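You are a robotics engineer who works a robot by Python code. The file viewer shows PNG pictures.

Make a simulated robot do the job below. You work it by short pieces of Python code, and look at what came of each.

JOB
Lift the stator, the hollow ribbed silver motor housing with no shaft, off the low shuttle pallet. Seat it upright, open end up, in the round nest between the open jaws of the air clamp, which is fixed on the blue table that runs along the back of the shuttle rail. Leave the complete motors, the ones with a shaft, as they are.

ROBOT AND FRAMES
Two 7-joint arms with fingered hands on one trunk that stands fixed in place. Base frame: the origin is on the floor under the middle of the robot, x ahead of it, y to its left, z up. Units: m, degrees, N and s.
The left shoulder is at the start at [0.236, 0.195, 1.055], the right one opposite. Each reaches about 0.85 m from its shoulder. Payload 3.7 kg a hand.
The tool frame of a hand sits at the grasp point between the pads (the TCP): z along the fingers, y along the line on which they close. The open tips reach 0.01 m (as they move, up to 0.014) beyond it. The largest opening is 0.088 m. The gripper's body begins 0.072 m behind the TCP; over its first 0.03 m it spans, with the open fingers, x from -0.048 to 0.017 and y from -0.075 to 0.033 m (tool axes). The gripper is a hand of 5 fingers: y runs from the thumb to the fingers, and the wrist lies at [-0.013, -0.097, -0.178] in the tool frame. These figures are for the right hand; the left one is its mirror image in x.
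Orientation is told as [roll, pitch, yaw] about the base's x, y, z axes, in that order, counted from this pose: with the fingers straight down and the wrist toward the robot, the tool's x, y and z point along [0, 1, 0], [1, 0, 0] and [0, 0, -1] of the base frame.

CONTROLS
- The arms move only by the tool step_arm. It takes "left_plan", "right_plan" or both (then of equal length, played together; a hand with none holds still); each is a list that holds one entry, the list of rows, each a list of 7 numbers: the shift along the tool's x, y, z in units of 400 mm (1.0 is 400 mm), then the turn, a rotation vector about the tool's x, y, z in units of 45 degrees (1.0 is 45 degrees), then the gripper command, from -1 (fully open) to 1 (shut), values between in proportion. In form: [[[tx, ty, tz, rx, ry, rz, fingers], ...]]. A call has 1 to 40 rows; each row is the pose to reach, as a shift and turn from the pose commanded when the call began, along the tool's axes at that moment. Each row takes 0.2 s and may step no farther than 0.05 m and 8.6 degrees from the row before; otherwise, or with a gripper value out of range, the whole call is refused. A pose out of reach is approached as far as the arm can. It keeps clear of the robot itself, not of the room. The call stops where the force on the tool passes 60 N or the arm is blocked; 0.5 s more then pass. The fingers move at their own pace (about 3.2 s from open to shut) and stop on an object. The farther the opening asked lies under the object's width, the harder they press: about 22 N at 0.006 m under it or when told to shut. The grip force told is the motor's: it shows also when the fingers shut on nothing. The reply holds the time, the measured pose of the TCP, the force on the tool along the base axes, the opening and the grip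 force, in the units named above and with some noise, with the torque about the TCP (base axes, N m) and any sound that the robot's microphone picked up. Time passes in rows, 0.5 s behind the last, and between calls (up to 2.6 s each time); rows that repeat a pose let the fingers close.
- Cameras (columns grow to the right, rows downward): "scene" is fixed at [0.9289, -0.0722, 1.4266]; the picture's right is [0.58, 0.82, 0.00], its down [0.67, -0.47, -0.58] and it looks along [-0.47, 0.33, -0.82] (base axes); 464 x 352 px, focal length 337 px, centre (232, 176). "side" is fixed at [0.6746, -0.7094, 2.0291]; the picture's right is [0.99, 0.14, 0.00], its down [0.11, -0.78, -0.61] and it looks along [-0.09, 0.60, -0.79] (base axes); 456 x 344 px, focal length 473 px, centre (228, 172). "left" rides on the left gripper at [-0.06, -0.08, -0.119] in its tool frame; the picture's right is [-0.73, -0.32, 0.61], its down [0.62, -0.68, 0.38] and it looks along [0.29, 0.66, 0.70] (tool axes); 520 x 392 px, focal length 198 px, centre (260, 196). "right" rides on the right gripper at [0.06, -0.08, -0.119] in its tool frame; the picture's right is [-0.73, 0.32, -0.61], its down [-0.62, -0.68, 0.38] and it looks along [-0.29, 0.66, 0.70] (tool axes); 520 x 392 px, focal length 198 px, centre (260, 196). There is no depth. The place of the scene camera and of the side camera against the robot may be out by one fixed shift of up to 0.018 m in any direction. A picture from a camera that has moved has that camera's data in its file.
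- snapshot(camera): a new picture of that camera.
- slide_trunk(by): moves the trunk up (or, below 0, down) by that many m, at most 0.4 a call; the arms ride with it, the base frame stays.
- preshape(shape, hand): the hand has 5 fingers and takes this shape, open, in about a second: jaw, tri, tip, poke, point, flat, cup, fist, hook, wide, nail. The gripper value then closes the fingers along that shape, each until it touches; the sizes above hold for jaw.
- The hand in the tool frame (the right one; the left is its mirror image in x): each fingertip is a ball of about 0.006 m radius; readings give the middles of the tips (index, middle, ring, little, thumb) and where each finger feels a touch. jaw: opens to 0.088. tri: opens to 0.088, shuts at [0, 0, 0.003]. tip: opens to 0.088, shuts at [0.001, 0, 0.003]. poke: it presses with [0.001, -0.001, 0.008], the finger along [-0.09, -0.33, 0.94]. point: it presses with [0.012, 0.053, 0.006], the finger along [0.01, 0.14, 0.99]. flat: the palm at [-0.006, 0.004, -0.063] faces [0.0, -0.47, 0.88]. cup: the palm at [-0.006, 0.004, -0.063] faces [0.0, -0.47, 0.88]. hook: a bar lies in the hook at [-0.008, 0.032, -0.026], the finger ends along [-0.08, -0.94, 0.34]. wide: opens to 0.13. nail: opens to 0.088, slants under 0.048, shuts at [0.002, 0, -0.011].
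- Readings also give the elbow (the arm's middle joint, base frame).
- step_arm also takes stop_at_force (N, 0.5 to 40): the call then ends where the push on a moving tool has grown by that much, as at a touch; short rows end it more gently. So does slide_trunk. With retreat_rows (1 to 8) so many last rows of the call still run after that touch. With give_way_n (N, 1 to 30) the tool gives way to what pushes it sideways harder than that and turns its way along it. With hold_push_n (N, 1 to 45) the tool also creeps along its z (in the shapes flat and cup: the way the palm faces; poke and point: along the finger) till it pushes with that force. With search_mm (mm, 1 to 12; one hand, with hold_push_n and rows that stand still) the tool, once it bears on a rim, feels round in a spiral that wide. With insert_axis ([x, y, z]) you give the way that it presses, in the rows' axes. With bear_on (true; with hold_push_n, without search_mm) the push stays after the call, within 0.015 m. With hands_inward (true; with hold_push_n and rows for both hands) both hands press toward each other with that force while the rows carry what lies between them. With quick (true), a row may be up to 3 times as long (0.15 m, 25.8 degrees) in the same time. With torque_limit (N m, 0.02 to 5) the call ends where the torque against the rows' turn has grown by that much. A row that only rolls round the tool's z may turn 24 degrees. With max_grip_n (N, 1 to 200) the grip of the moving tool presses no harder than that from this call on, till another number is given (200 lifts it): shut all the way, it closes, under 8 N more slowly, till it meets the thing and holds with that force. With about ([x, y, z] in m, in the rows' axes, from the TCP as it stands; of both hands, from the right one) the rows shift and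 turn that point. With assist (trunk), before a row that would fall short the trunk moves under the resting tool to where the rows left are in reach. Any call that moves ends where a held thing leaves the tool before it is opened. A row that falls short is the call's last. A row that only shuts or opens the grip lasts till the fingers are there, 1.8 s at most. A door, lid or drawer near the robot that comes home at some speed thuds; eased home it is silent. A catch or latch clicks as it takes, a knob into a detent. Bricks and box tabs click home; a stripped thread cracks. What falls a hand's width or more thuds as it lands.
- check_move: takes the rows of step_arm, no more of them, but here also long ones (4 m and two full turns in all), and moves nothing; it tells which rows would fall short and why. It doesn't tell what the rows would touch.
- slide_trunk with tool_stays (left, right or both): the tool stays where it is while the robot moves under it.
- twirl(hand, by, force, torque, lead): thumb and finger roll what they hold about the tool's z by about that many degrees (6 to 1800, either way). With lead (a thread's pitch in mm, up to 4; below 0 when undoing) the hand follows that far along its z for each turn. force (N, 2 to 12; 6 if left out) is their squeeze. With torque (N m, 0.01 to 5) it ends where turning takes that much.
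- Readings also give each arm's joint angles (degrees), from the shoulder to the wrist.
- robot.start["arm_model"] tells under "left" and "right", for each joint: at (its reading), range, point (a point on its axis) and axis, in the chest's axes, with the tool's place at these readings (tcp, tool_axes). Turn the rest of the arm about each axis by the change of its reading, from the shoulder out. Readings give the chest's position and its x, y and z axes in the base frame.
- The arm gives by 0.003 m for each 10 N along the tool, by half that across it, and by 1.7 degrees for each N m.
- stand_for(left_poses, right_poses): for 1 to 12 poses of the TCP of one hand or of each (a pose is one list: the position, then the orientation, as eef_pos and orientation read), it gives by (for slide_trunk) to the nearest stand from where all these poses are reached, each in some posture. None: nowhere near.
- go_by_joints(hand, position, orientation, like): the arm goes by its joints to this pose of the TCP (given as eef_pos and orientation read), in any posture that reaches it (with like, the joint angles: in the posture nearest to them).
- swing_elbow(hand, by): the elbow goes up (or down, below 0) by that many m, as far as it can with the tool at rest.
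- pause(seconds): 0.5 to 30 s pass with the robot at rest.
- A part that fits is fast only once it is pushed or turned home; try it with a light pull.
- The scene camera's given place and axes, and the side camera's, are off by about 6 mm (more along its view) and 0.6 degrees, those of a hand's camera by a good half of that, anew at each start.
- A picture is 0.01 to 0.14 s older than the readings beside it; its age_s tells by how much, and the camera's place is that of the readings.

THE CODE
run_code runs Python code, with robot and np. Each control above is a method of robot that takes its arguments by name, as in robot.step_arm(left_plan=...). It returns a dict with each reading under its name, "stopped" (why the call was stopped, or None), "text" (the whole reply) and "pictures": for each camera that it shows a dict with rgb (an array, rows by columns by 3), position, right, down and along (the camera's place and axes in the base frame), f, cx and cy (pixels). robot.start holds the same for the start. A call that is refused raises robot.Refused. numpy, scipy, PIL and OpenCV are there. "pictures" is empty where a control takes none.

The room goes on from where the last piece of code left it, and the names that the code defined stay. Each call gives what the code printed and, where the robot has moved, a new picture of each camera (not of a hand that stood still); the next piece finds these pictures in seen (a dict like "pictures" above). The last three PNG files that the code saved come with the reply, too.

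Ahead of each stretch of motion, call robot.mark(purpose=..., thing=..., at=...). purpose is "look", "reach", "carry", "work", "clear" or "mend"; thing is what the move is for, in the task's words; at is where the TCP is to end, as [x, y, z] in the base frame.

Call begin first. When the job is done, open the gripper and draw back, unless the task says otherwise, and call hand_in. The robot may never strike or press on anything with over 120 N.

Request:
begin()

```text
The code runs in /workdir/runs/start0.
clock: 0.0
left_eef_pos: [0.3871, 0.4649, 0.8822]
left_orientation: [0.0, -0.1, 0.0]
left_wrist_force: [0.9, 0.6, 0.1]
left_moment: [-0.02, 0.01, 0.02]
left_opening: 0.0878
left_gripper_force: 0.0
left_shape: jaw
left_fingertips: [[-0.0049, 0.0487, 0.002], [0.0085, 0.0505, 0.0023], [0.023, 0.0505, 0.0007], [0.0362, 0.0482, -0.0162], [0.0004, -0.0504, 0.0005]]
left_joint angles: [-18.4, 36.0, 84.6, 137.7, 86.5, -81.6, -6.2]
left_elbow: [0.023, 0.4152, 0.9194]
right_eef_pos: [0.6079, -0.0177, 0.8732]
right_orientation: [0.0, -0.1, 0.0]
right_wrist_force: [0.2, 0.3, -0.3]
right_moment: [-0.02, -0.04, 0.03]
right_opening: 0.0874
right_gripper_force: 0.1
right_shape: jaw
right_fingertips: [[0.0053, 0.0481, 0.0027], [-0.0084, 0.0508, 0.0031], [-0.0233, 0.05, -0.0001], [-0.037, 0.0482, -0.0159], [0.0, -0.0498, 0.0007]]
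right_joint angles: [103.7, 25.6, -65.6, 131.0, -141.0, 113.9, -99.0]
right_elbow: [0.5238, -0.3153, 0.9285]
trunk travel left (down, up): [-0.084, 0.331]
chest position: [0.22, 0.0008, 1.0676]
chest axes: [[0.7723, 0.0003, -0.6352], [-0.0004, 1.0, 0.0], [0.6352, 0.0003, 0.7723]]
at 0 s; pictures: scene, right, left, side
```

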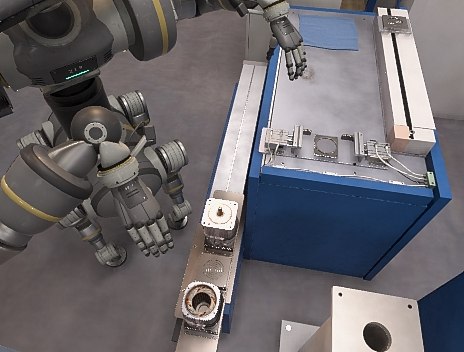

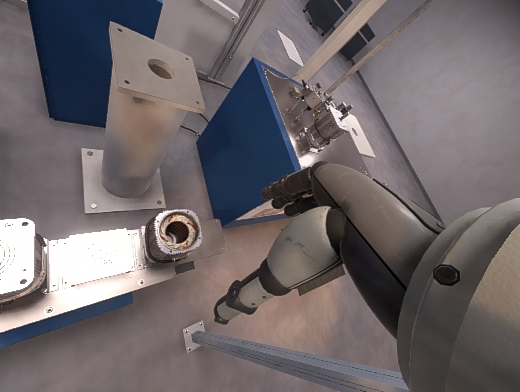

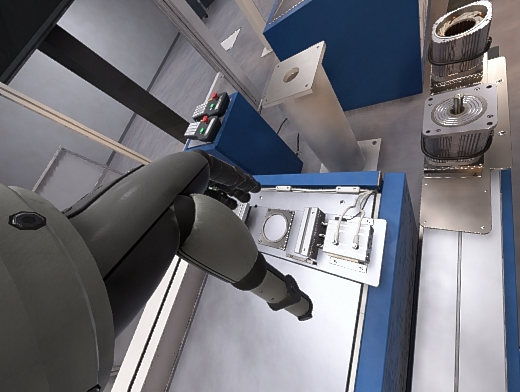

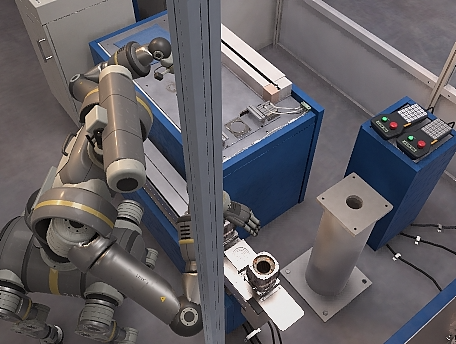

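```python
from PIL import Image
import json
S=robot.start
print(S.keys())
P=S['pictures']
for k,v in P.items():
    print(k,{a:(b if a!='rgb' else b.shape) for a,b in v.items()})
def save(pic,name,box=None,s=3):
    im=Image.fromarray(np.asarray(pic['rgb']).astype(np.uint8))
    if box: im=im.crop(box)
    im=im.resize((im.width*s,im.height*s),Image.BICUBIC)
    im.save(name)
save(P['scene'],'a.png');save(P['right'],'b.png');save(P['left'],'c.png')
print(S['arm_model'])
```

```text
dict_keys(['stopped', 'text', 'clock', 'left_eef_pos', 'left_orientation', 'left_wrist_force', 'left_moment', 'left_opening', 'left_gripper_force', 'left_shape', 'left_fingertips', 'left_joint angles', 'left_elbow', 'right_eef_pos', 'right_orientation', 'right_wrist_force', 'right_moment', 'right_opening', 'right_gripper_force', 'right_shape', 'right_fingertips', 'right_joint angles', 'right_elbow', 'trunk travel left (down, up)', 'chest position', 'chest axes', 'pictures', 'arm_model'])
scene {'position': array([ 0.9289, -0.0722,  1.4266]), 'right': array([0.5774, 0.8165, 0.    ]), 'down': array([ 0.6664, -0.4712, -0.5778]), 'along': array([-0.4718,  0.3336, -0.8161]), 'f': 336.7, 'cx': 232.0, 'cy': 176.0, 'age_s': 0.1, 'rgb': (352, 464, 3)}
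right {'position': array([0.5291, 0.0425, 0.9941]), 'right': array([ 0.3232, -0.7265,  0.6064]), 'down': array([-0.6808, -0.6236, -0.3844]), 'along': array([ 0.6573, -0.2887, -0.6962]), 'f': 198.3, 'cx': 260.0, 'cy': 196.0, 'age_s': 0.111, 'rgb': (392, 520, 3)}
left {'position': array([0.3089, 0.4047, 1.0022]), 'right': array([-0.3225, -0.7252, -0.6083]), 'down': array([-0.6797,  0.6247, -0.3844]), 'along': array([ 0.6588,  0.2895, -0.6944]), 'f': 198.3, 'cx': 260.0, 'cy': 196.0, 'age_s': 0.109, 'rgb': (392, 520, 3)}
side {'position': array([ 0.6746, -0.7094,  2.0291]), 'right': array([0.9901, 0.1401, 0.    ]), 'down': array([ 0.111 , -0.7843, -0.6104]), 'along': array([-0.0855,  0.6044, -0.7921]), 'f': 472.6, 'cx': 228.0, 'cy': 172.0, 'age_s': 0.117, 'rgb': (344, 456, 3)}
{'left': {'at': [-18.41, 35.97, 84.6, 137.7, 86.51, -81.55, -6.24], 'range': [[-66.0, 170.0], [-23.0, 147.0], [-147.0, 147.0], [2.0, 144.0], [-164.0, 164.0], [-115.0, 115.0], [-172.0, 172.0]], 'point': [[0.02, 0.125, 0.0], [0.02, 0.195, 0.0], [-0.0055, 0.2536, -0.0767], [-0.0568, 0.4146, -0.2398], [-0.0192, 0.455, -0.1531], [0.0588, 0.4775, 0.0394], [0.1123, 0.4775, 0.0265]], 'axis': [[0.0, -1.0, 0.0], [0.9488, 0.0, -0.3158], [0.2556, -0.5873, 0.7679], [0.9271, -0.0762, -0.3669], [-0.3735, -0.1079, -0.9213], [0.0259, -0.994, 0.1059], [-0.9721, -0.0003, 0.2346]], 'slides': [False, False, False, False, False, False, False], 'tcp': [0.2466, 0.465, -0.0364], 'tool_axes': [[-0.0004, 1.0, -0.0002], [0.7724, 0.0005, 0.6351], [0.6351, 0.0001, -0.7724]]}, 'right': {'at': [103.68, 25.58, -65.61, 130.99, -140.99, 113.87, -98.96], 'range': [[-66.0, 170.0], [-23.0, 147.0], [-147.0, 147.0], [2.0, 144.0], [-164.0, 164.0], [-115.0, 115.0], [-172.0, 172.0]], 'point': [[0.02, -0.125, 0.0], [0.02, -0.195, 0.0], [0.1075,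 -0.2381, 0.0213], [0.3202, -0.3141, 0.0858], [0.3102, -0.2189, 0.1233], [0.235, -0.0302, 0.172], [0.2885, -0.0302, 0.1591]], 'axis': [[0.0, -1.0, 0.0], [0.2365, 0.0, -0.9716], [0.8764, -0.4318, 0.2133], [-0.3887, -0.3725, 0.8427], [-0.3601, 0.9033, 0.2332], [-0.2318, 0.1555, -0.9603], [0.9721, 0.0001, -0.2347]], 'slides': [False, False, False, False, False, False, False], 'tcp': [0.4228, -0.0176, 0.0962], 'tool_axes': [[-0.0001, 1.0, -0.0003], [0.7724, 0.0003, 0.6351], [0.6351, -0.0002, -0.7724]]}}
at 0 s; pictures: a.png, b.png, c.png
```

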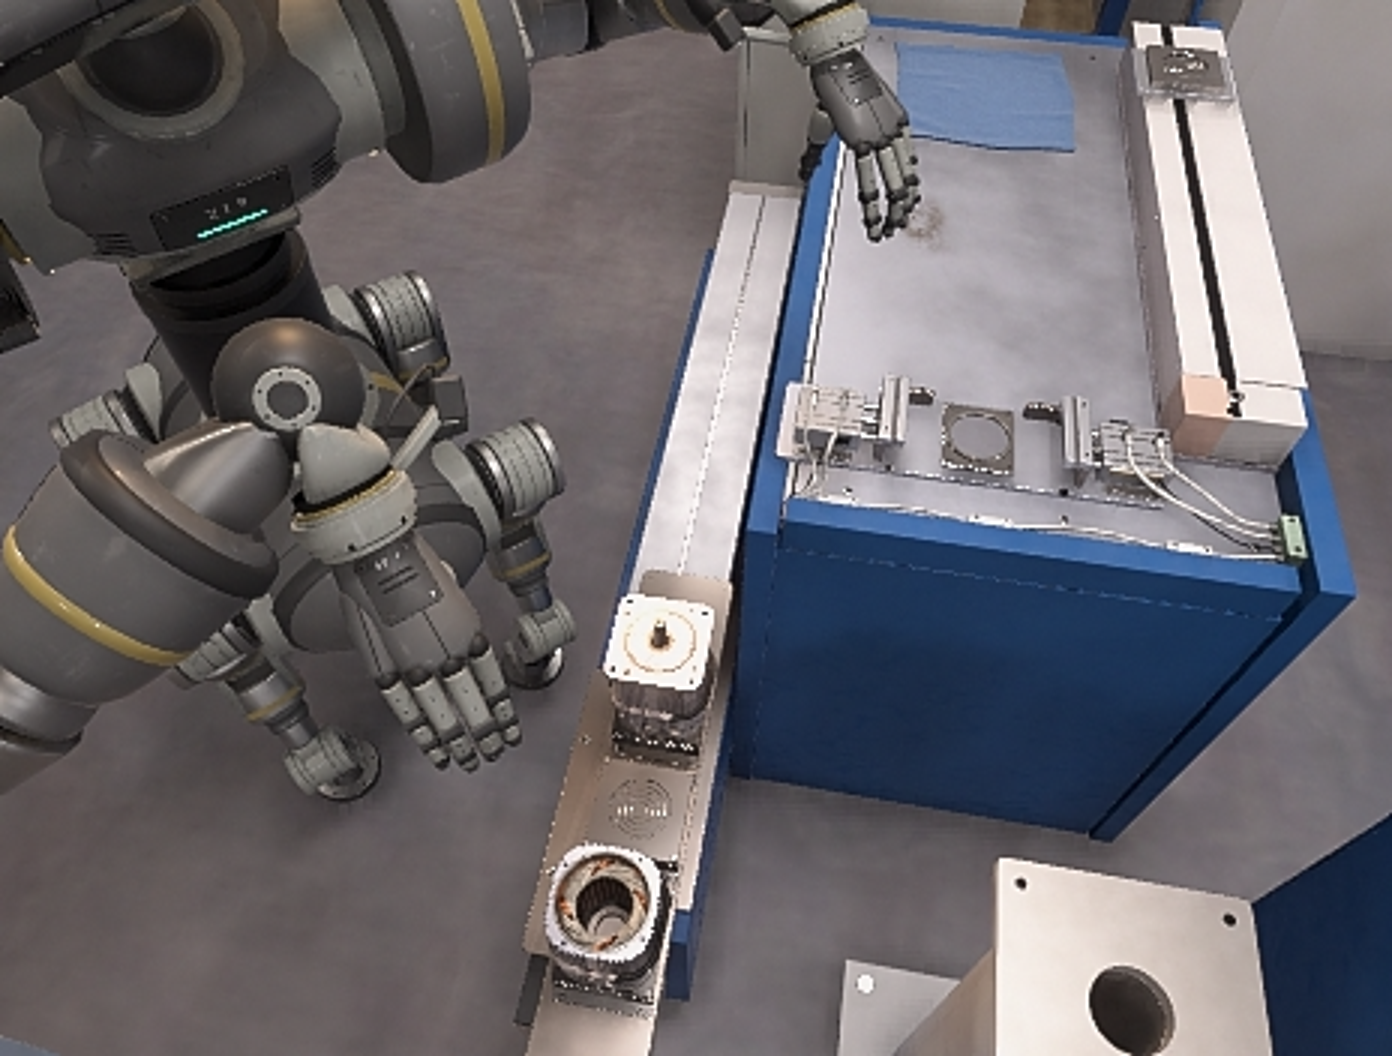

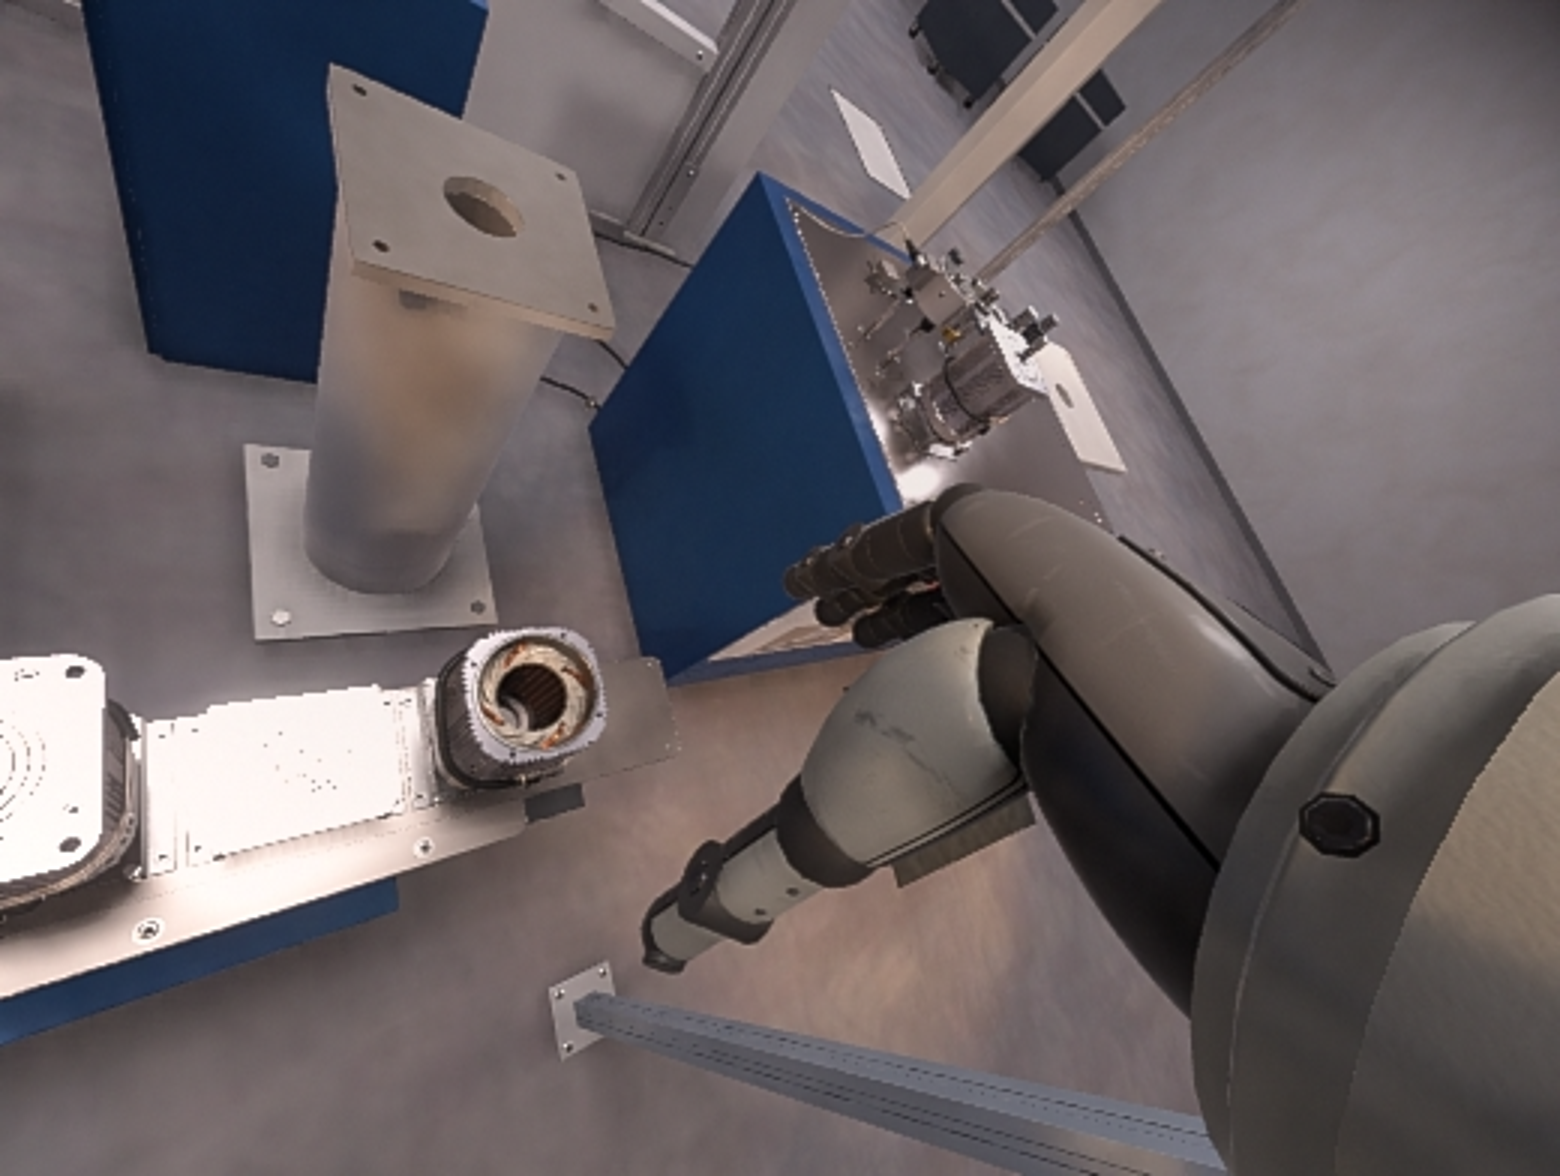

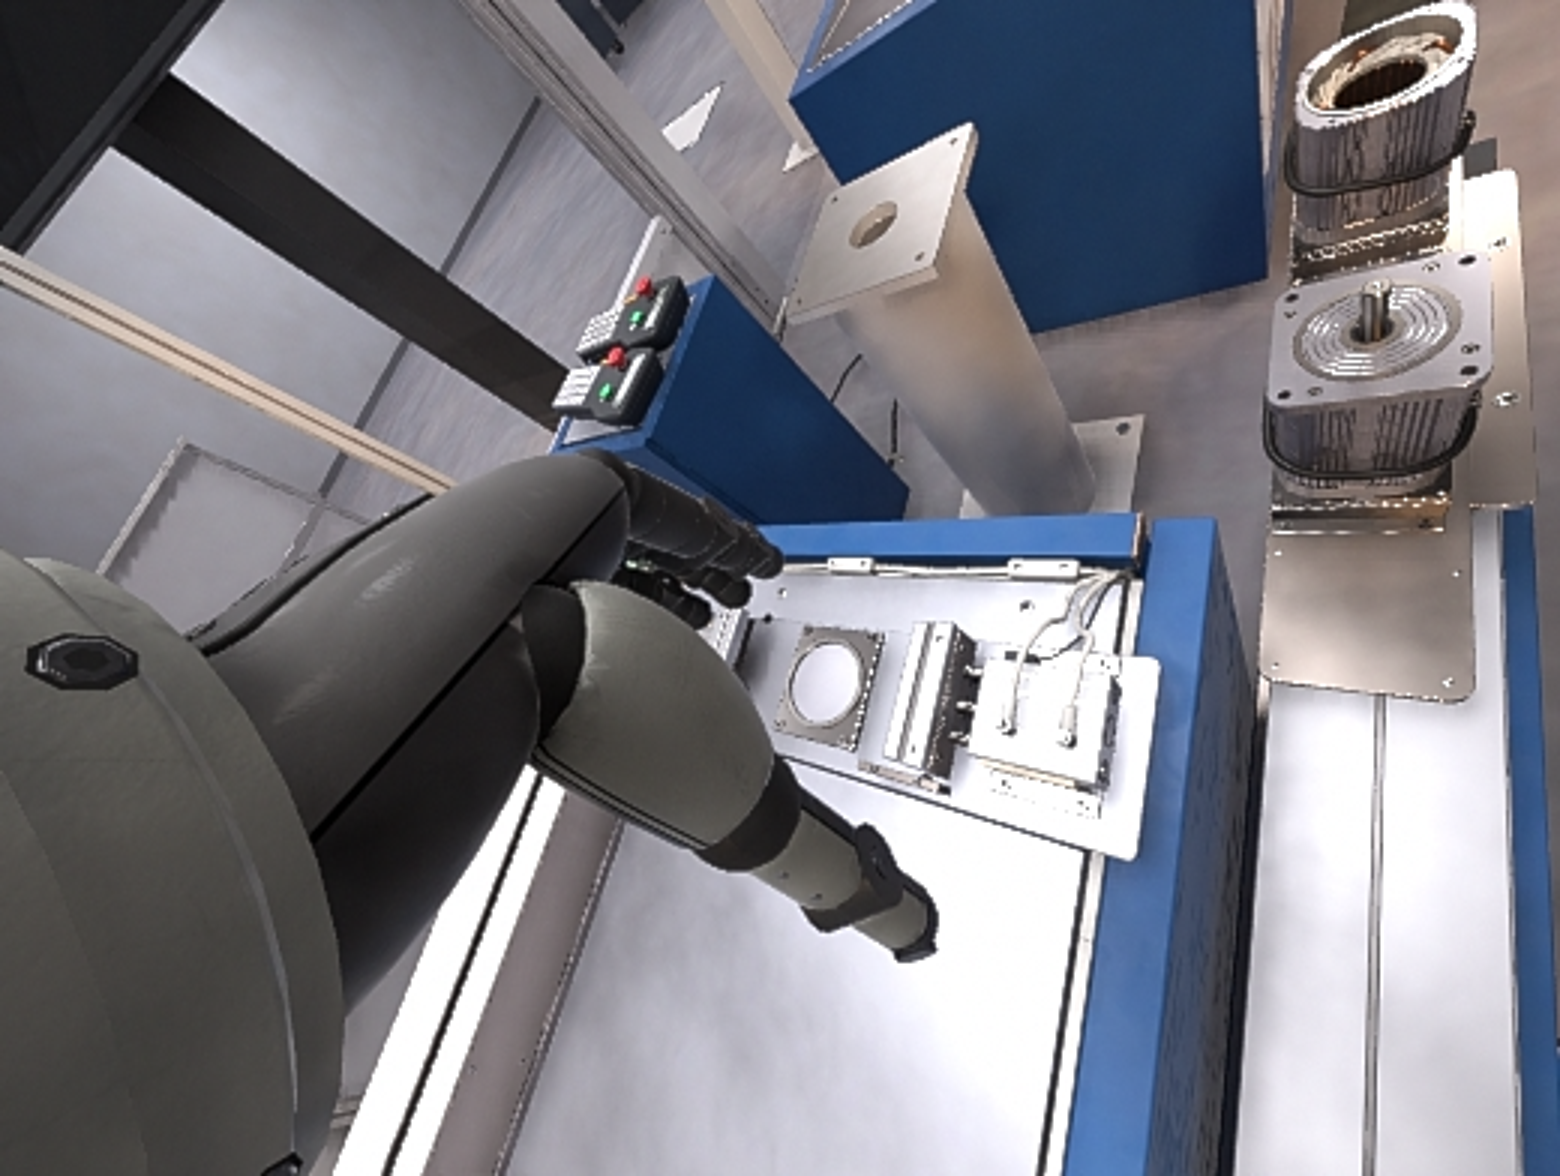

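```python
save(P['side'],'a.png',s=3)
save(P['scene'],'b.png',box=(160,180,280,350),s=7)
save(P['scene'],'c.png',box=(250,105,410,195),s=9)
```

```text
at 0 s; pictures: a.png, b.png, c.png
```

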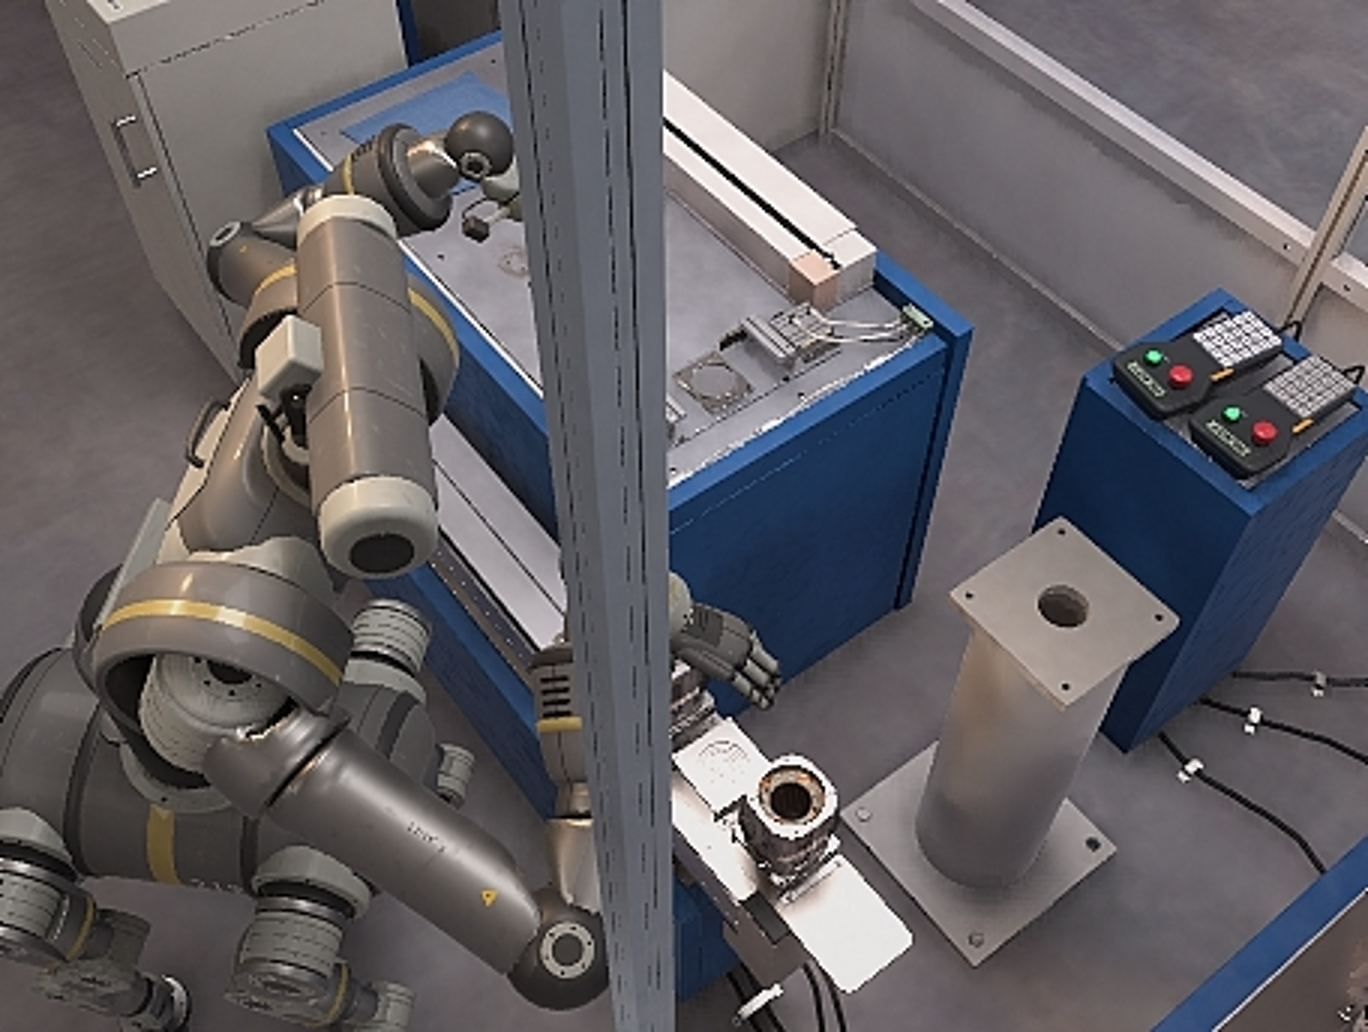

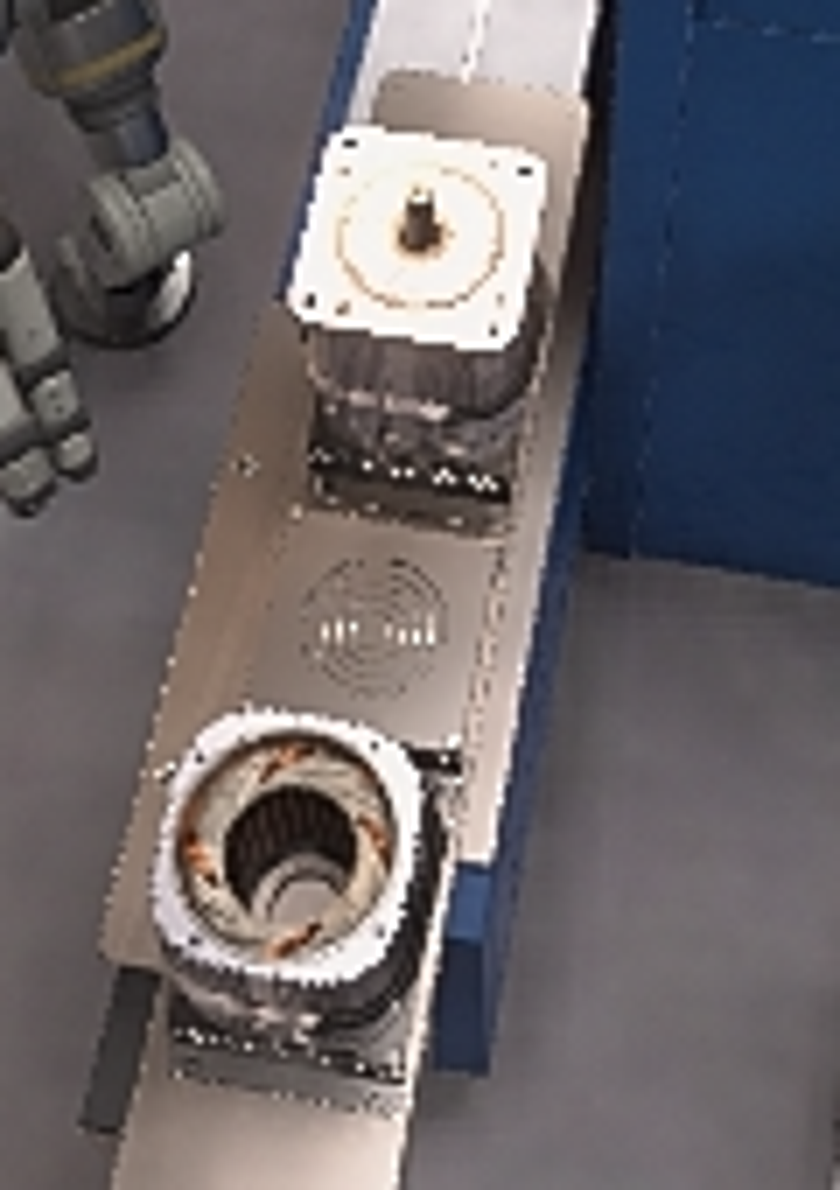

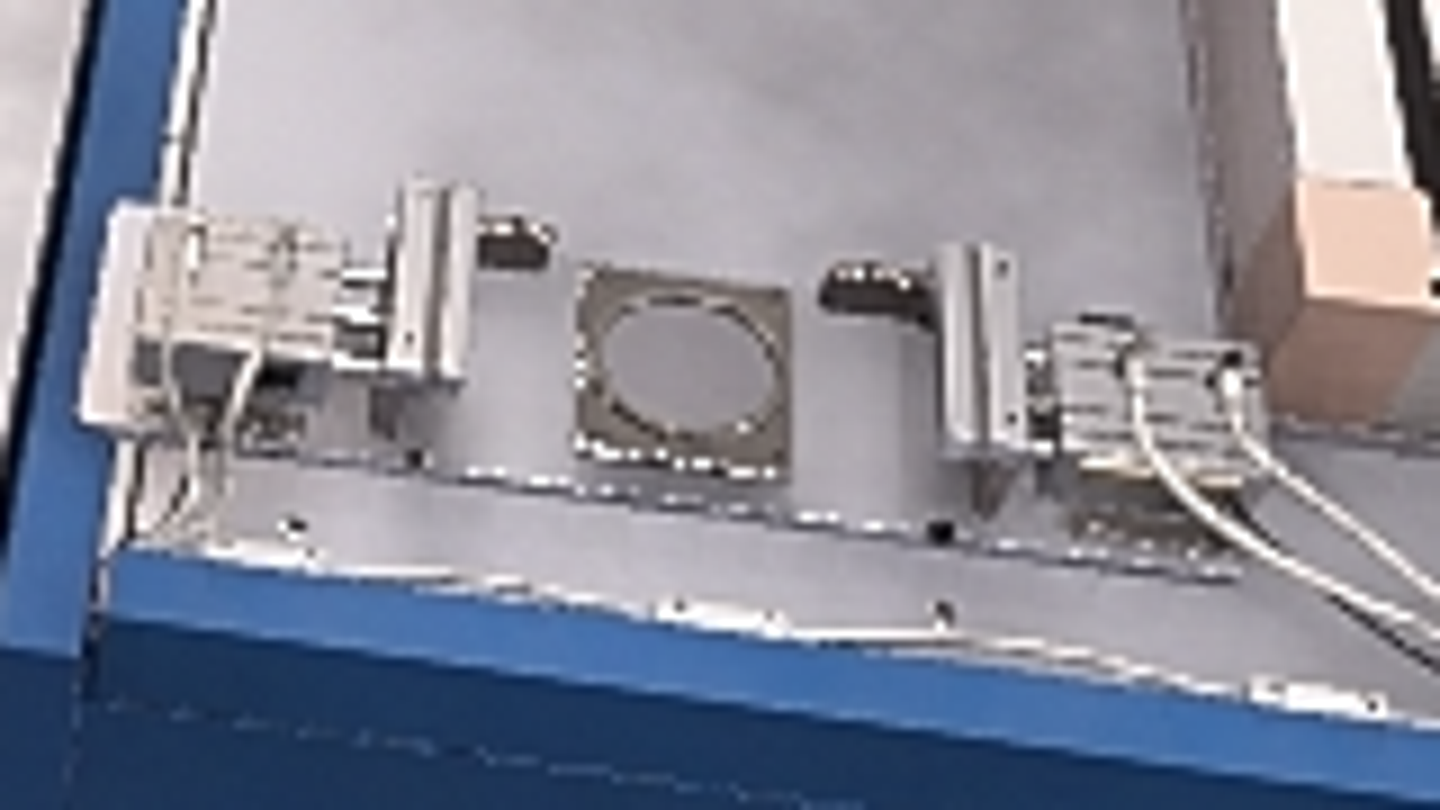

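```python
save(P['right'],'a.png',box=(125,190,225,280),s=12)
save(P['left'],'b.png',box=(410,0,520,190),s=7)
save(P['left'],'c.png',box=(230,185,400,295),s=8)
```

```text
at 0 s; pictures: a.png, b.png, c.png
```

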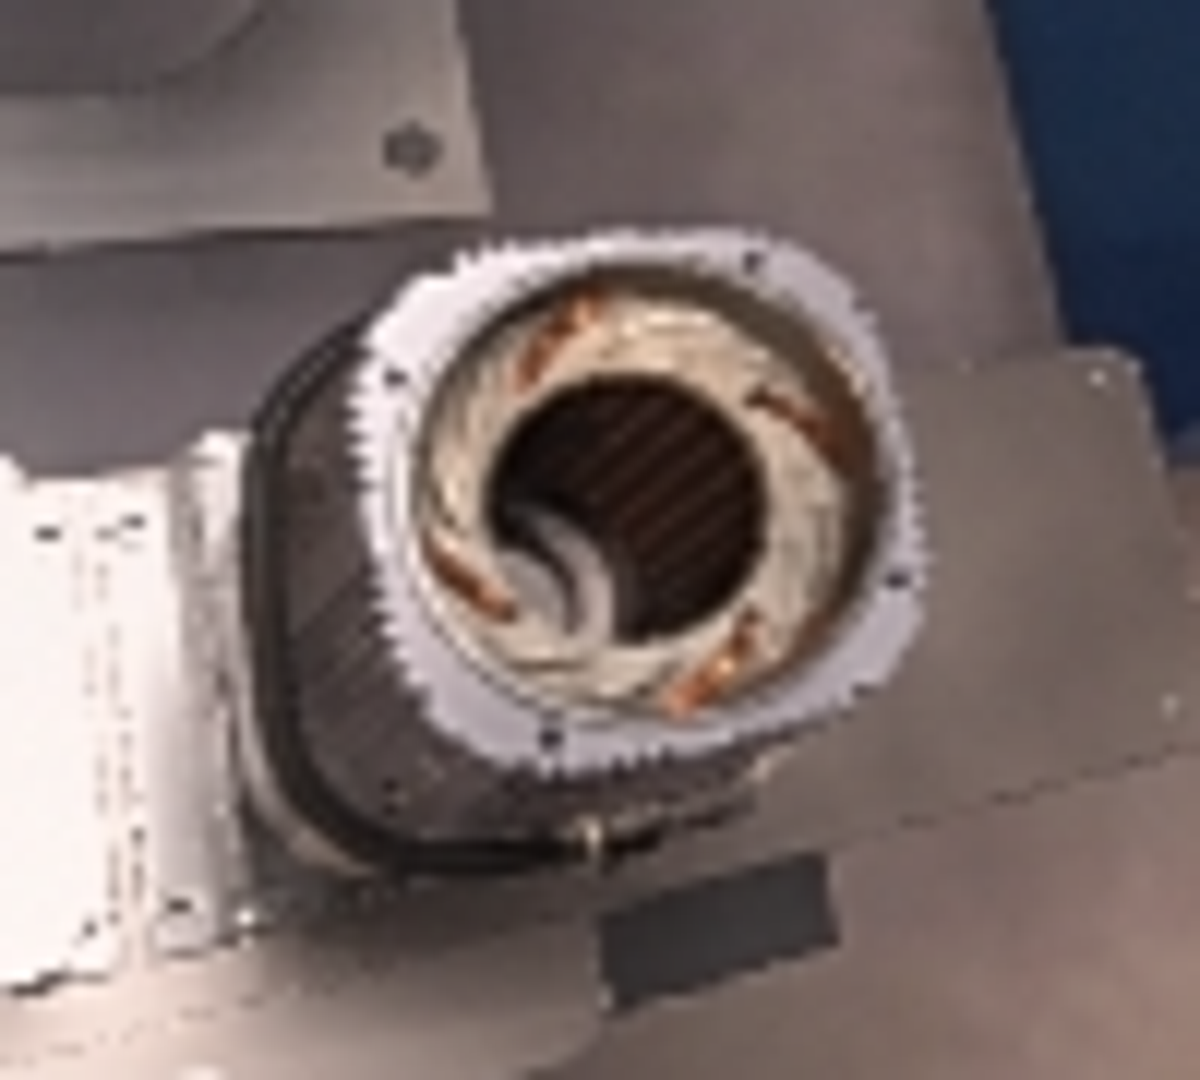

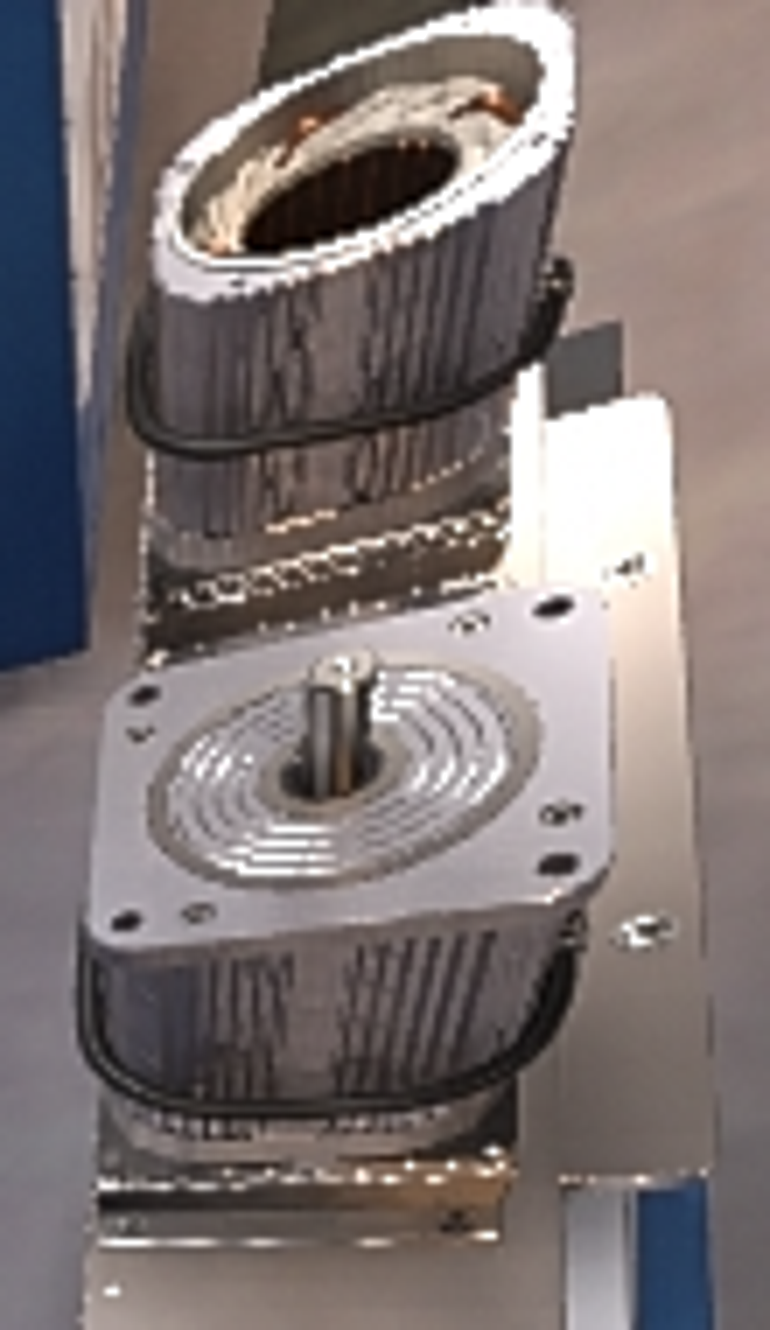

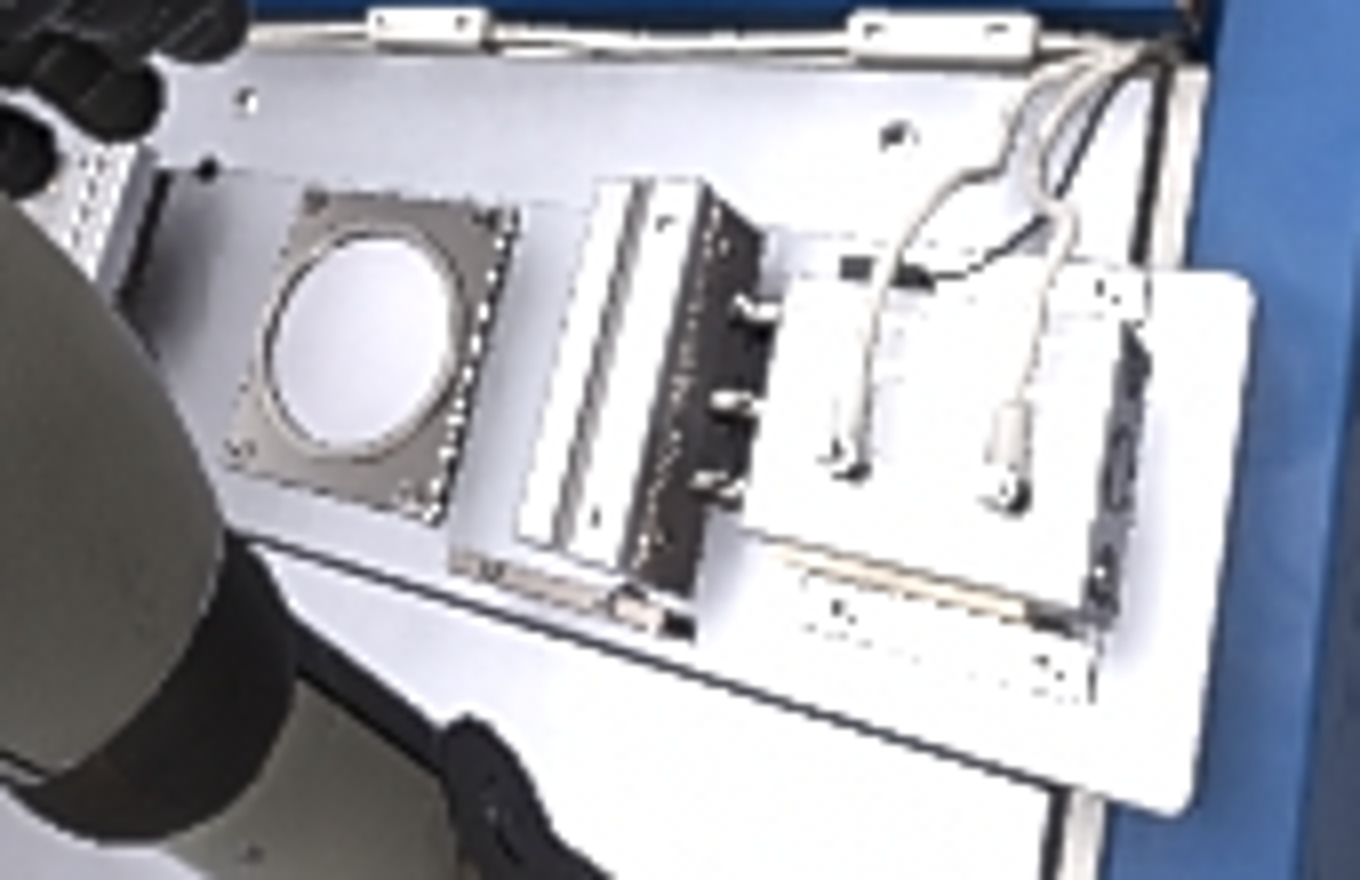

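```python
def ray(p,u,v):
    d=p['along']+p['right']*(u-p['cx'])/p['f']+p['down']*(v-p['cy'])/p['f']
    return np.array(p['position']),d/np.linalg.norm(d)
def proj(p,X):
    d=np.asarray(X)-p['position']
    z=d@p['along']
    return np.stack([p['cx']+p['f']*(d@p['right'])/z,p['cy']+p['f']*(d@p['down'])/z],-1)
def tri(obs):
    A=np.zeros((3,3));b=np.zeros(3);rs=[]
    for p,u,v in obs:
        o,d=ray(p,u,v);M=np.eye(3)-np.outer(d,d);A+=M;b+=M@o;rs.append((o,M))
    X=np.linalg.solve(A,b)
    return X,[round(float(np.linalg.norm(M@(X-o))),4) for o,M in rs]
def onz(p,u,v,z):
    o,d=ray(p,u,v);return o+d*(z-o[2])/d[2]
np.set_printoptions(precision=4,suppress=True)
def c(cam,box,s,x,y): return (P[cam],box[0]+x/s,box[1]+y/s)
R=lambda x,y:c('right',(125,190),12,x,y)
Sc=lambda x,y:c('scene',(160,180),7,x,y)
L=lambda x,y:c('left',(410,0),7,x,y)
H={'A':[R(396,377),Sc(375,746),L(240,283)],'B':[R(753,262),Sc(381,931),L(185,166)],'C':[R(897,579),Sc(195,941),L(445,28)],'D':[R(551,739),Sc(200,757),L(540,138)]}
for k,o in H.items(): print(k,tri(o),tri([o[0],o[2]]),tri(o[:2]))
S2=lambda x,y:c('scene',(250,105),9,x,y)
L2=lambda x,y:c('left',(230,185),8,x,y)
Sd=lambda x,y:c('side',(0,0),3,x,y)
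N={'c':[S2(687,366),L2(360,342),Sd(713,381)],'1':[S2(582,266),L2(437,522),Sd(674,375)],'2':[S2(792,290),L2(220,462),Sd(718,350)],'3':[S2(788,472),L2(306,192),Sd(753,386)],'4':[S2(574,446),L2(515,208),Sd(711,412)]}
for k,o in N.items(): print(k,tri(o),tri(o[:2]))
print('stator side',tri([R(645,490),Sd(792,793)]),tri([Sc(287,843),Sd(792,793)]))
M={'1':[Sc(349,144),L(558,863)],'2':[Sc(525,171),L(126,920)],'3':[Sc(494,331),L(146,694)],'4':[Sc(310,301),L(553,606)],'shaft':[Sc(421,195),L(343,665)]}
for k,o in M.items(): print(k,tri(o))
save(P['side'],'a.png',box=(215,225,315,335),s=10)
save(P['side'],'b.png',box=(215,85,315,165),s=12)
```

```text
A (array([0.6873, 0.0395, 0.5936]), [0.007, 0.0058, 0.0058]) (array([0.6767, 0.0443, 0.6073]), [0.0001, 0.0001]) (array([0.6885, 0.0429, 0.5758]), [0.0016, 0.0016])
B (array([0.7405, 0.0066, 0.594 ]), [0.0074, 0.0055, 0.0061]) (array([0.7271, 0.013 , 0.6092]), [0.001, 0.001]) (array([0.7425, 0.009 , 0.5767]), [0.001, 0.001])
C (array([ 0.7081, -0.0453,  0.5942]), [0.0074, 0.0046, 0.0053]) (array([ 0.6968, -0.0369,  0.609 ]), [0.0021, 0.0021]) (array([ 0.7085, -0.0452,  0.5767]), [0.0006, 0.0006])
D (array([ 0.6543, -0.0133,  0.5936]), [0.0071, 0.0064, 0.0062]) (array([ 0.6442, -0.0066,  0.6085]), [0.0, 0.0]) (array([ 0.6546, -0.0115,  0.5733]), [0.0004, 0.0004])
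c (array([0.5408, 0.5559, 0.6486]), [0.0124, 0.0034, 0.015]) (array([0.5467, 0.5549, 0.6375]), [0.002, 0.002])
1 (array([0.4863, 0.5603, 0.646 ]), [0.0117, 0.0044, 0.0151]) (array([0.4904, 0.5593, 0.6338]), [0.0012, 0.0012])
2 (array([0.5383, 0.6115, 0.6484]), [0.0123, 0.0033, 0.0152]) (array([0.5427, 0.6103, 0.6379]), [0.003, 0.003])
3 (array([0.5937, 0.5504, 0.6506]), [0.0133, 0.0037, 0.0161]) (array([0.6001, 0.5487, 0.6392]), [0.0023, 0.0023])
4 (array([0.5447, 0.4988, 0.6503]), [0.0124, 0.0044, 0.0152]) (array([0.5507, 0.4968, 0.6383]), [0.0005, 0.0005])
stator side (array([0.6883, 0.0068, 0.6088]), [0.0054, 0.0054]) (array([ 0.7007, -0.0002,  0.6163]), [0.0101, 0.0101])
1 (array([0.482 , 0.1605, 0.6017]), [0.0049, 0.0049])
2 (array([0.5352, 0.2123, 0.6016]), [0.0035, 0.0035])
3 (array([0.587 , 0.1601, 0.6035]), [0.0039, 0.0039])
4 (array([0.5341, 0.1086, 0.6038]), [0.0048, 0.0048])
shaft (array([0.5362, 0.16  , 0.6372]), [0.0052, 0.0052])
at 0 s; pictures: a.png, b.png
```

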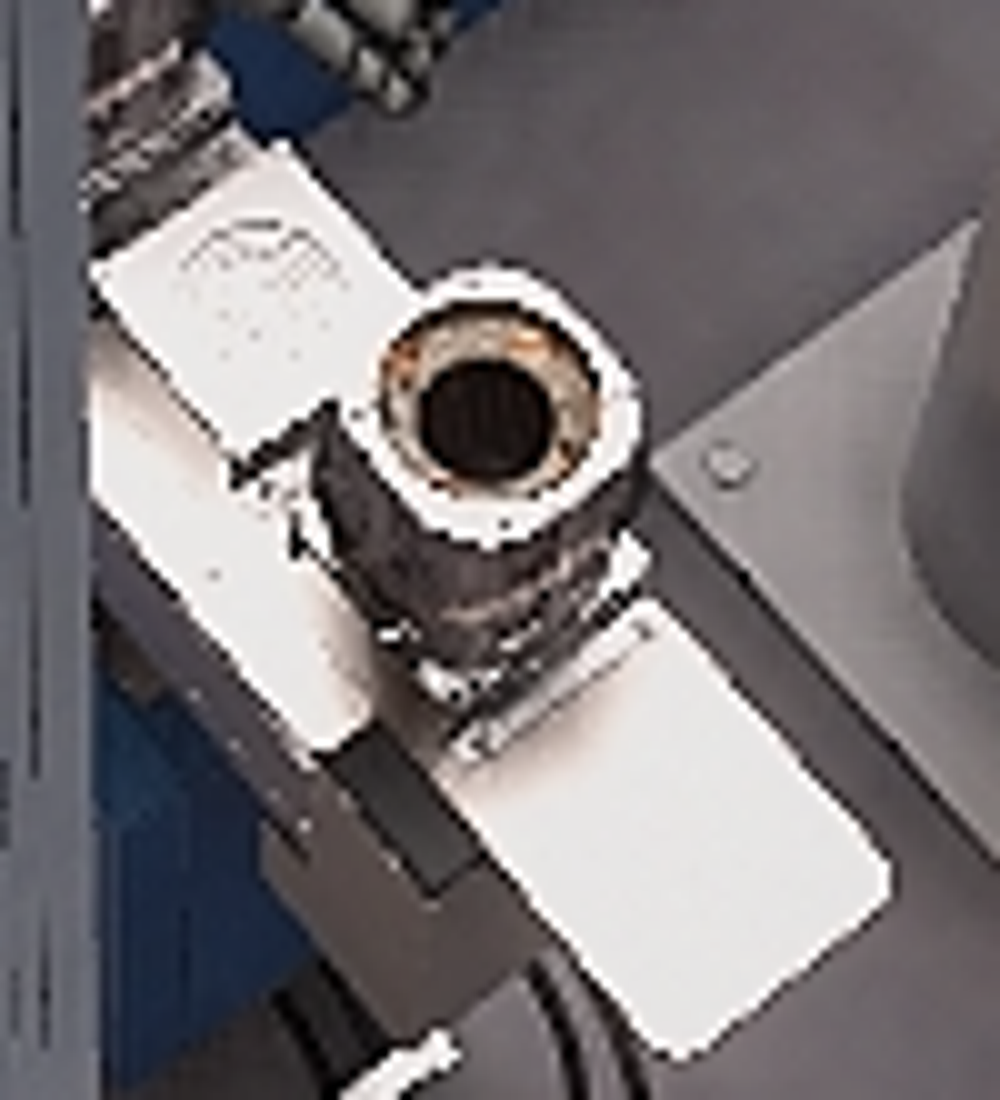

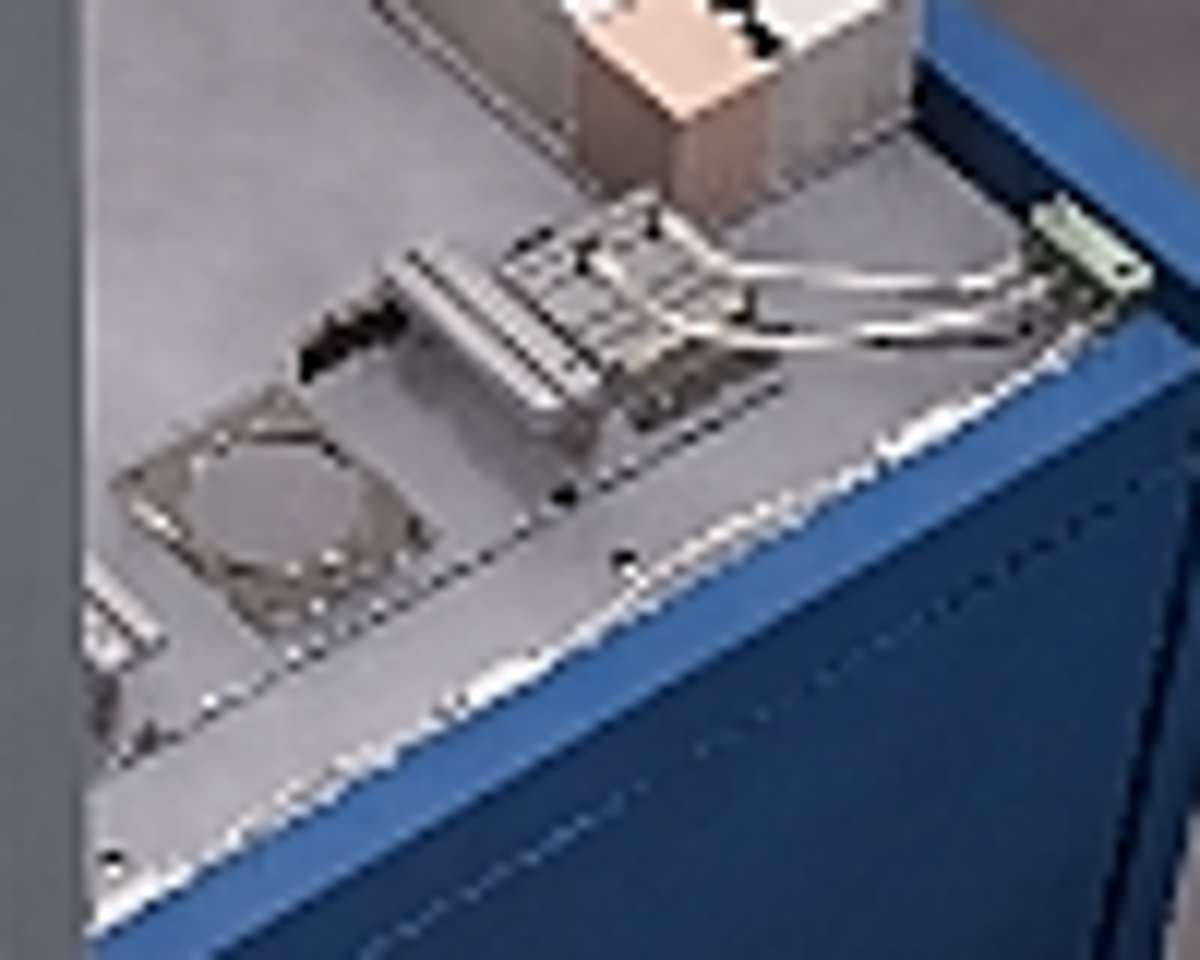

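```python
from PIL import ImageDraw
import cv2
def gray(p): return np.asarray(p['rgb']).astype(float).mean(2)
def blob(p,u,v,r=2.5,dark=True):
    g=gray(p)
    yy,xx=np.mgrid[:g.shape[0],:g.shape[1]]
    for _ in range(5):
        d=np.hypot(xx+.5-u,yy+.5-v)
        bg=np.median(g[(d>r)&(d<r+1.5)])
        w=(bg-g) if dark else (g-bg)
        w=np.where(d<=r,w,0); w=np.clip(w-0.2*w.max(),0,None)
        if w.sum()==0: break
        u=((xx+.5)*w).sum()/w.sum();v=((yy+.5)*w).sum()/w.sum()
    return u,v
def montage(items,name,r=8,s=10,cols=8):
    n=len(items);rows=(n+cols-1)//cols;W=2*r*s
    M=Image.new('RGB',(cols*W,rows*W))
    for i,(lab,p,u,v) in enumerate(items):
        x0=int(u)-r;y0=int(v)-r
        im=Image.fromarray(np.asarray(p['rgb']).astype(np.uint8)).crop((x0,y0,x0+2*r,y0+2*r)).resize((W,W),Image.BICUBIC)
        d=ImageDraw.Draw(im);X=(u-x0)*s;Y=(v-y0)*s
        d.line([X-6,Y,X+6,Y],fill=(255,0,0));d.line([X,Y-6,X,Y+6],fill=(255,0,0));d.text((2,2),lab,fill=(0,255,0))
        M.paste(im,((i%cols)*W,(i//cols)*W))
    M.save(name)
raw={
'p1':{'scene':(1020,883),'right':(380,246),'left':(919,257),'side':(969,596)},
'p2':{'scene':(1229,919),'right':(359,90),'left':(798,301),'side':(1061,532)},
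'p3':{'right':(560,176),'left':(834,200),'side':(1159,617)},
'p4':{'right':(592,307),'left':(957,141),'side':(1065,686)},
}
obs={}
for k,o in raw.items():
    obs[k]={cam:blob(P[cam],x/3,y/3,3) for cam,(x,y) in o.items()}
raw2={'b1':{'scene':(866,984),'right':(281,618),'side':(863,815)},
'b2':{'right':(477,607),'side':(976,939),'left':(1123,428)},
's1':{'right':(424,847),'left':(1499,242),'scene':(160*3+165*3/7,180*3+772*3/7),'side':(215*3+213*.3,225*3+573*.3)},
's2':{'right':(149,931),'left':(1506,399),'scene':(160*3+245*3/7,180*3+464*3/7)},
't1':{'scene':(750+295/3,315+526/3),'left':(690+896*3/8,555+136*3/8),'side':(645+112/4,255+862/4)},
't2':{'scene':(750+944/3,315+612/3),'left':(690+246*3/8,555+99*3/8),'side':(645+625/4,255+563/4)},
't3':{'scene':(750+940/3,315+531/3),'left':(690+207*3/8,555+169*3/8),'side':(645+565/4,255+495/4)},
}
for k,o in raw2.items(): obs[k]={cam:(x/3,y/3) for cam,(x,y) in o.items()}
nm={id(v):k for k,v in P.items()}
for k,o in H.items(): obs['st'+k]={nm[id(p)]:(u,v) for p,u,v in o}
obs['stA']['side']=(215+47.4,225+28.5);obs['stC']['side']=(215+50.5,225+52.5);obs['stD']['side']=(215+35.7,225+41.4);obs['stB']['side']=(215+62.4,225+39.5)
del obs['stC']['left']
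for k,o in M.items(): obs['m'+k]={nm[id(p)]:(u,v) for p,u,v in o}
obs['m3']['right']=blob(P['right'],75/3,671/3,4);obs['m4']['right']=blob(P['right'],71/3,844/3,4)
for k,o in N.items(): obs['n'+k]={nm[id(p)]:(u,v) for p,u,v in o}
for k,(x,y) in {'nc':(270,503),'n1':(108,485),'n2':(280,382),'n3':(435,530),'n4':(265,634)}.items(): obs[k]['side']=(215+x/12,85+y/12)
items=[(k+' '+cam,P[cam],*uv) for k,o in obs.items() for cam,uv in o.items()]
montage(items,'a.png',r=7,s=10,cols=11)
from scipy.spatial.transform import Rotation as Rot
R0=np.array([[0,1,0],[1,0,0],[0,0,-1.]]).T
def Rof(o): return Rot.from_euler('xyz',o,degrees=True).as_matrix()@R0
def Oof(Rm): return Rot.from_matrix(Rm@R0.T).as_euler('xyz',degrees=True)
def overlay(p,pts,name,box=None,s=3,lines=()):
    im=Image.fromarray(np.asarray(p['rgb']).astype(np.uint8))
    if box is None: box=(0,0,im.width,im.height)
    im=im.crop(box);im=im.resize((im.width*s,im.height*s),Image.BICUBIC);d=ImageDraw.Draw(im)
    for X in pts:
        u,v=(proj(p,X)-box[:2])*s
        d.ellipse([u-2,v-2,u+2,v+2],fill=(255,0,0))
    cols=[(0,255,0),(255,0,0),(0,200,255),(255,0,255),(255,200,0)]
    for i,Ln in enumerate(lines):
        q=(proj(p,Ln)-box[:2])*s
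        d.line([tuple(a) for a in q],fill=cols[i%5])
    if name: im.save(name)
    return im
tips={h:np.array(S[h+'_eef_pos'])+np.array(S[h+'_fingertips'])@Rof(S[h+'_orientation']).T for h in('left','right')}
overlay(P['scene'],np.vstack(list(tips.values())),'b.png',box=(110,200,190,270),s=10)
overlay(P['scene'],np.vstack(list(tips.values())),'c.png',box=(250,20,330,90),s=10)
```

```text
at 0 s; pictures: a.png, b.png, c.png
```

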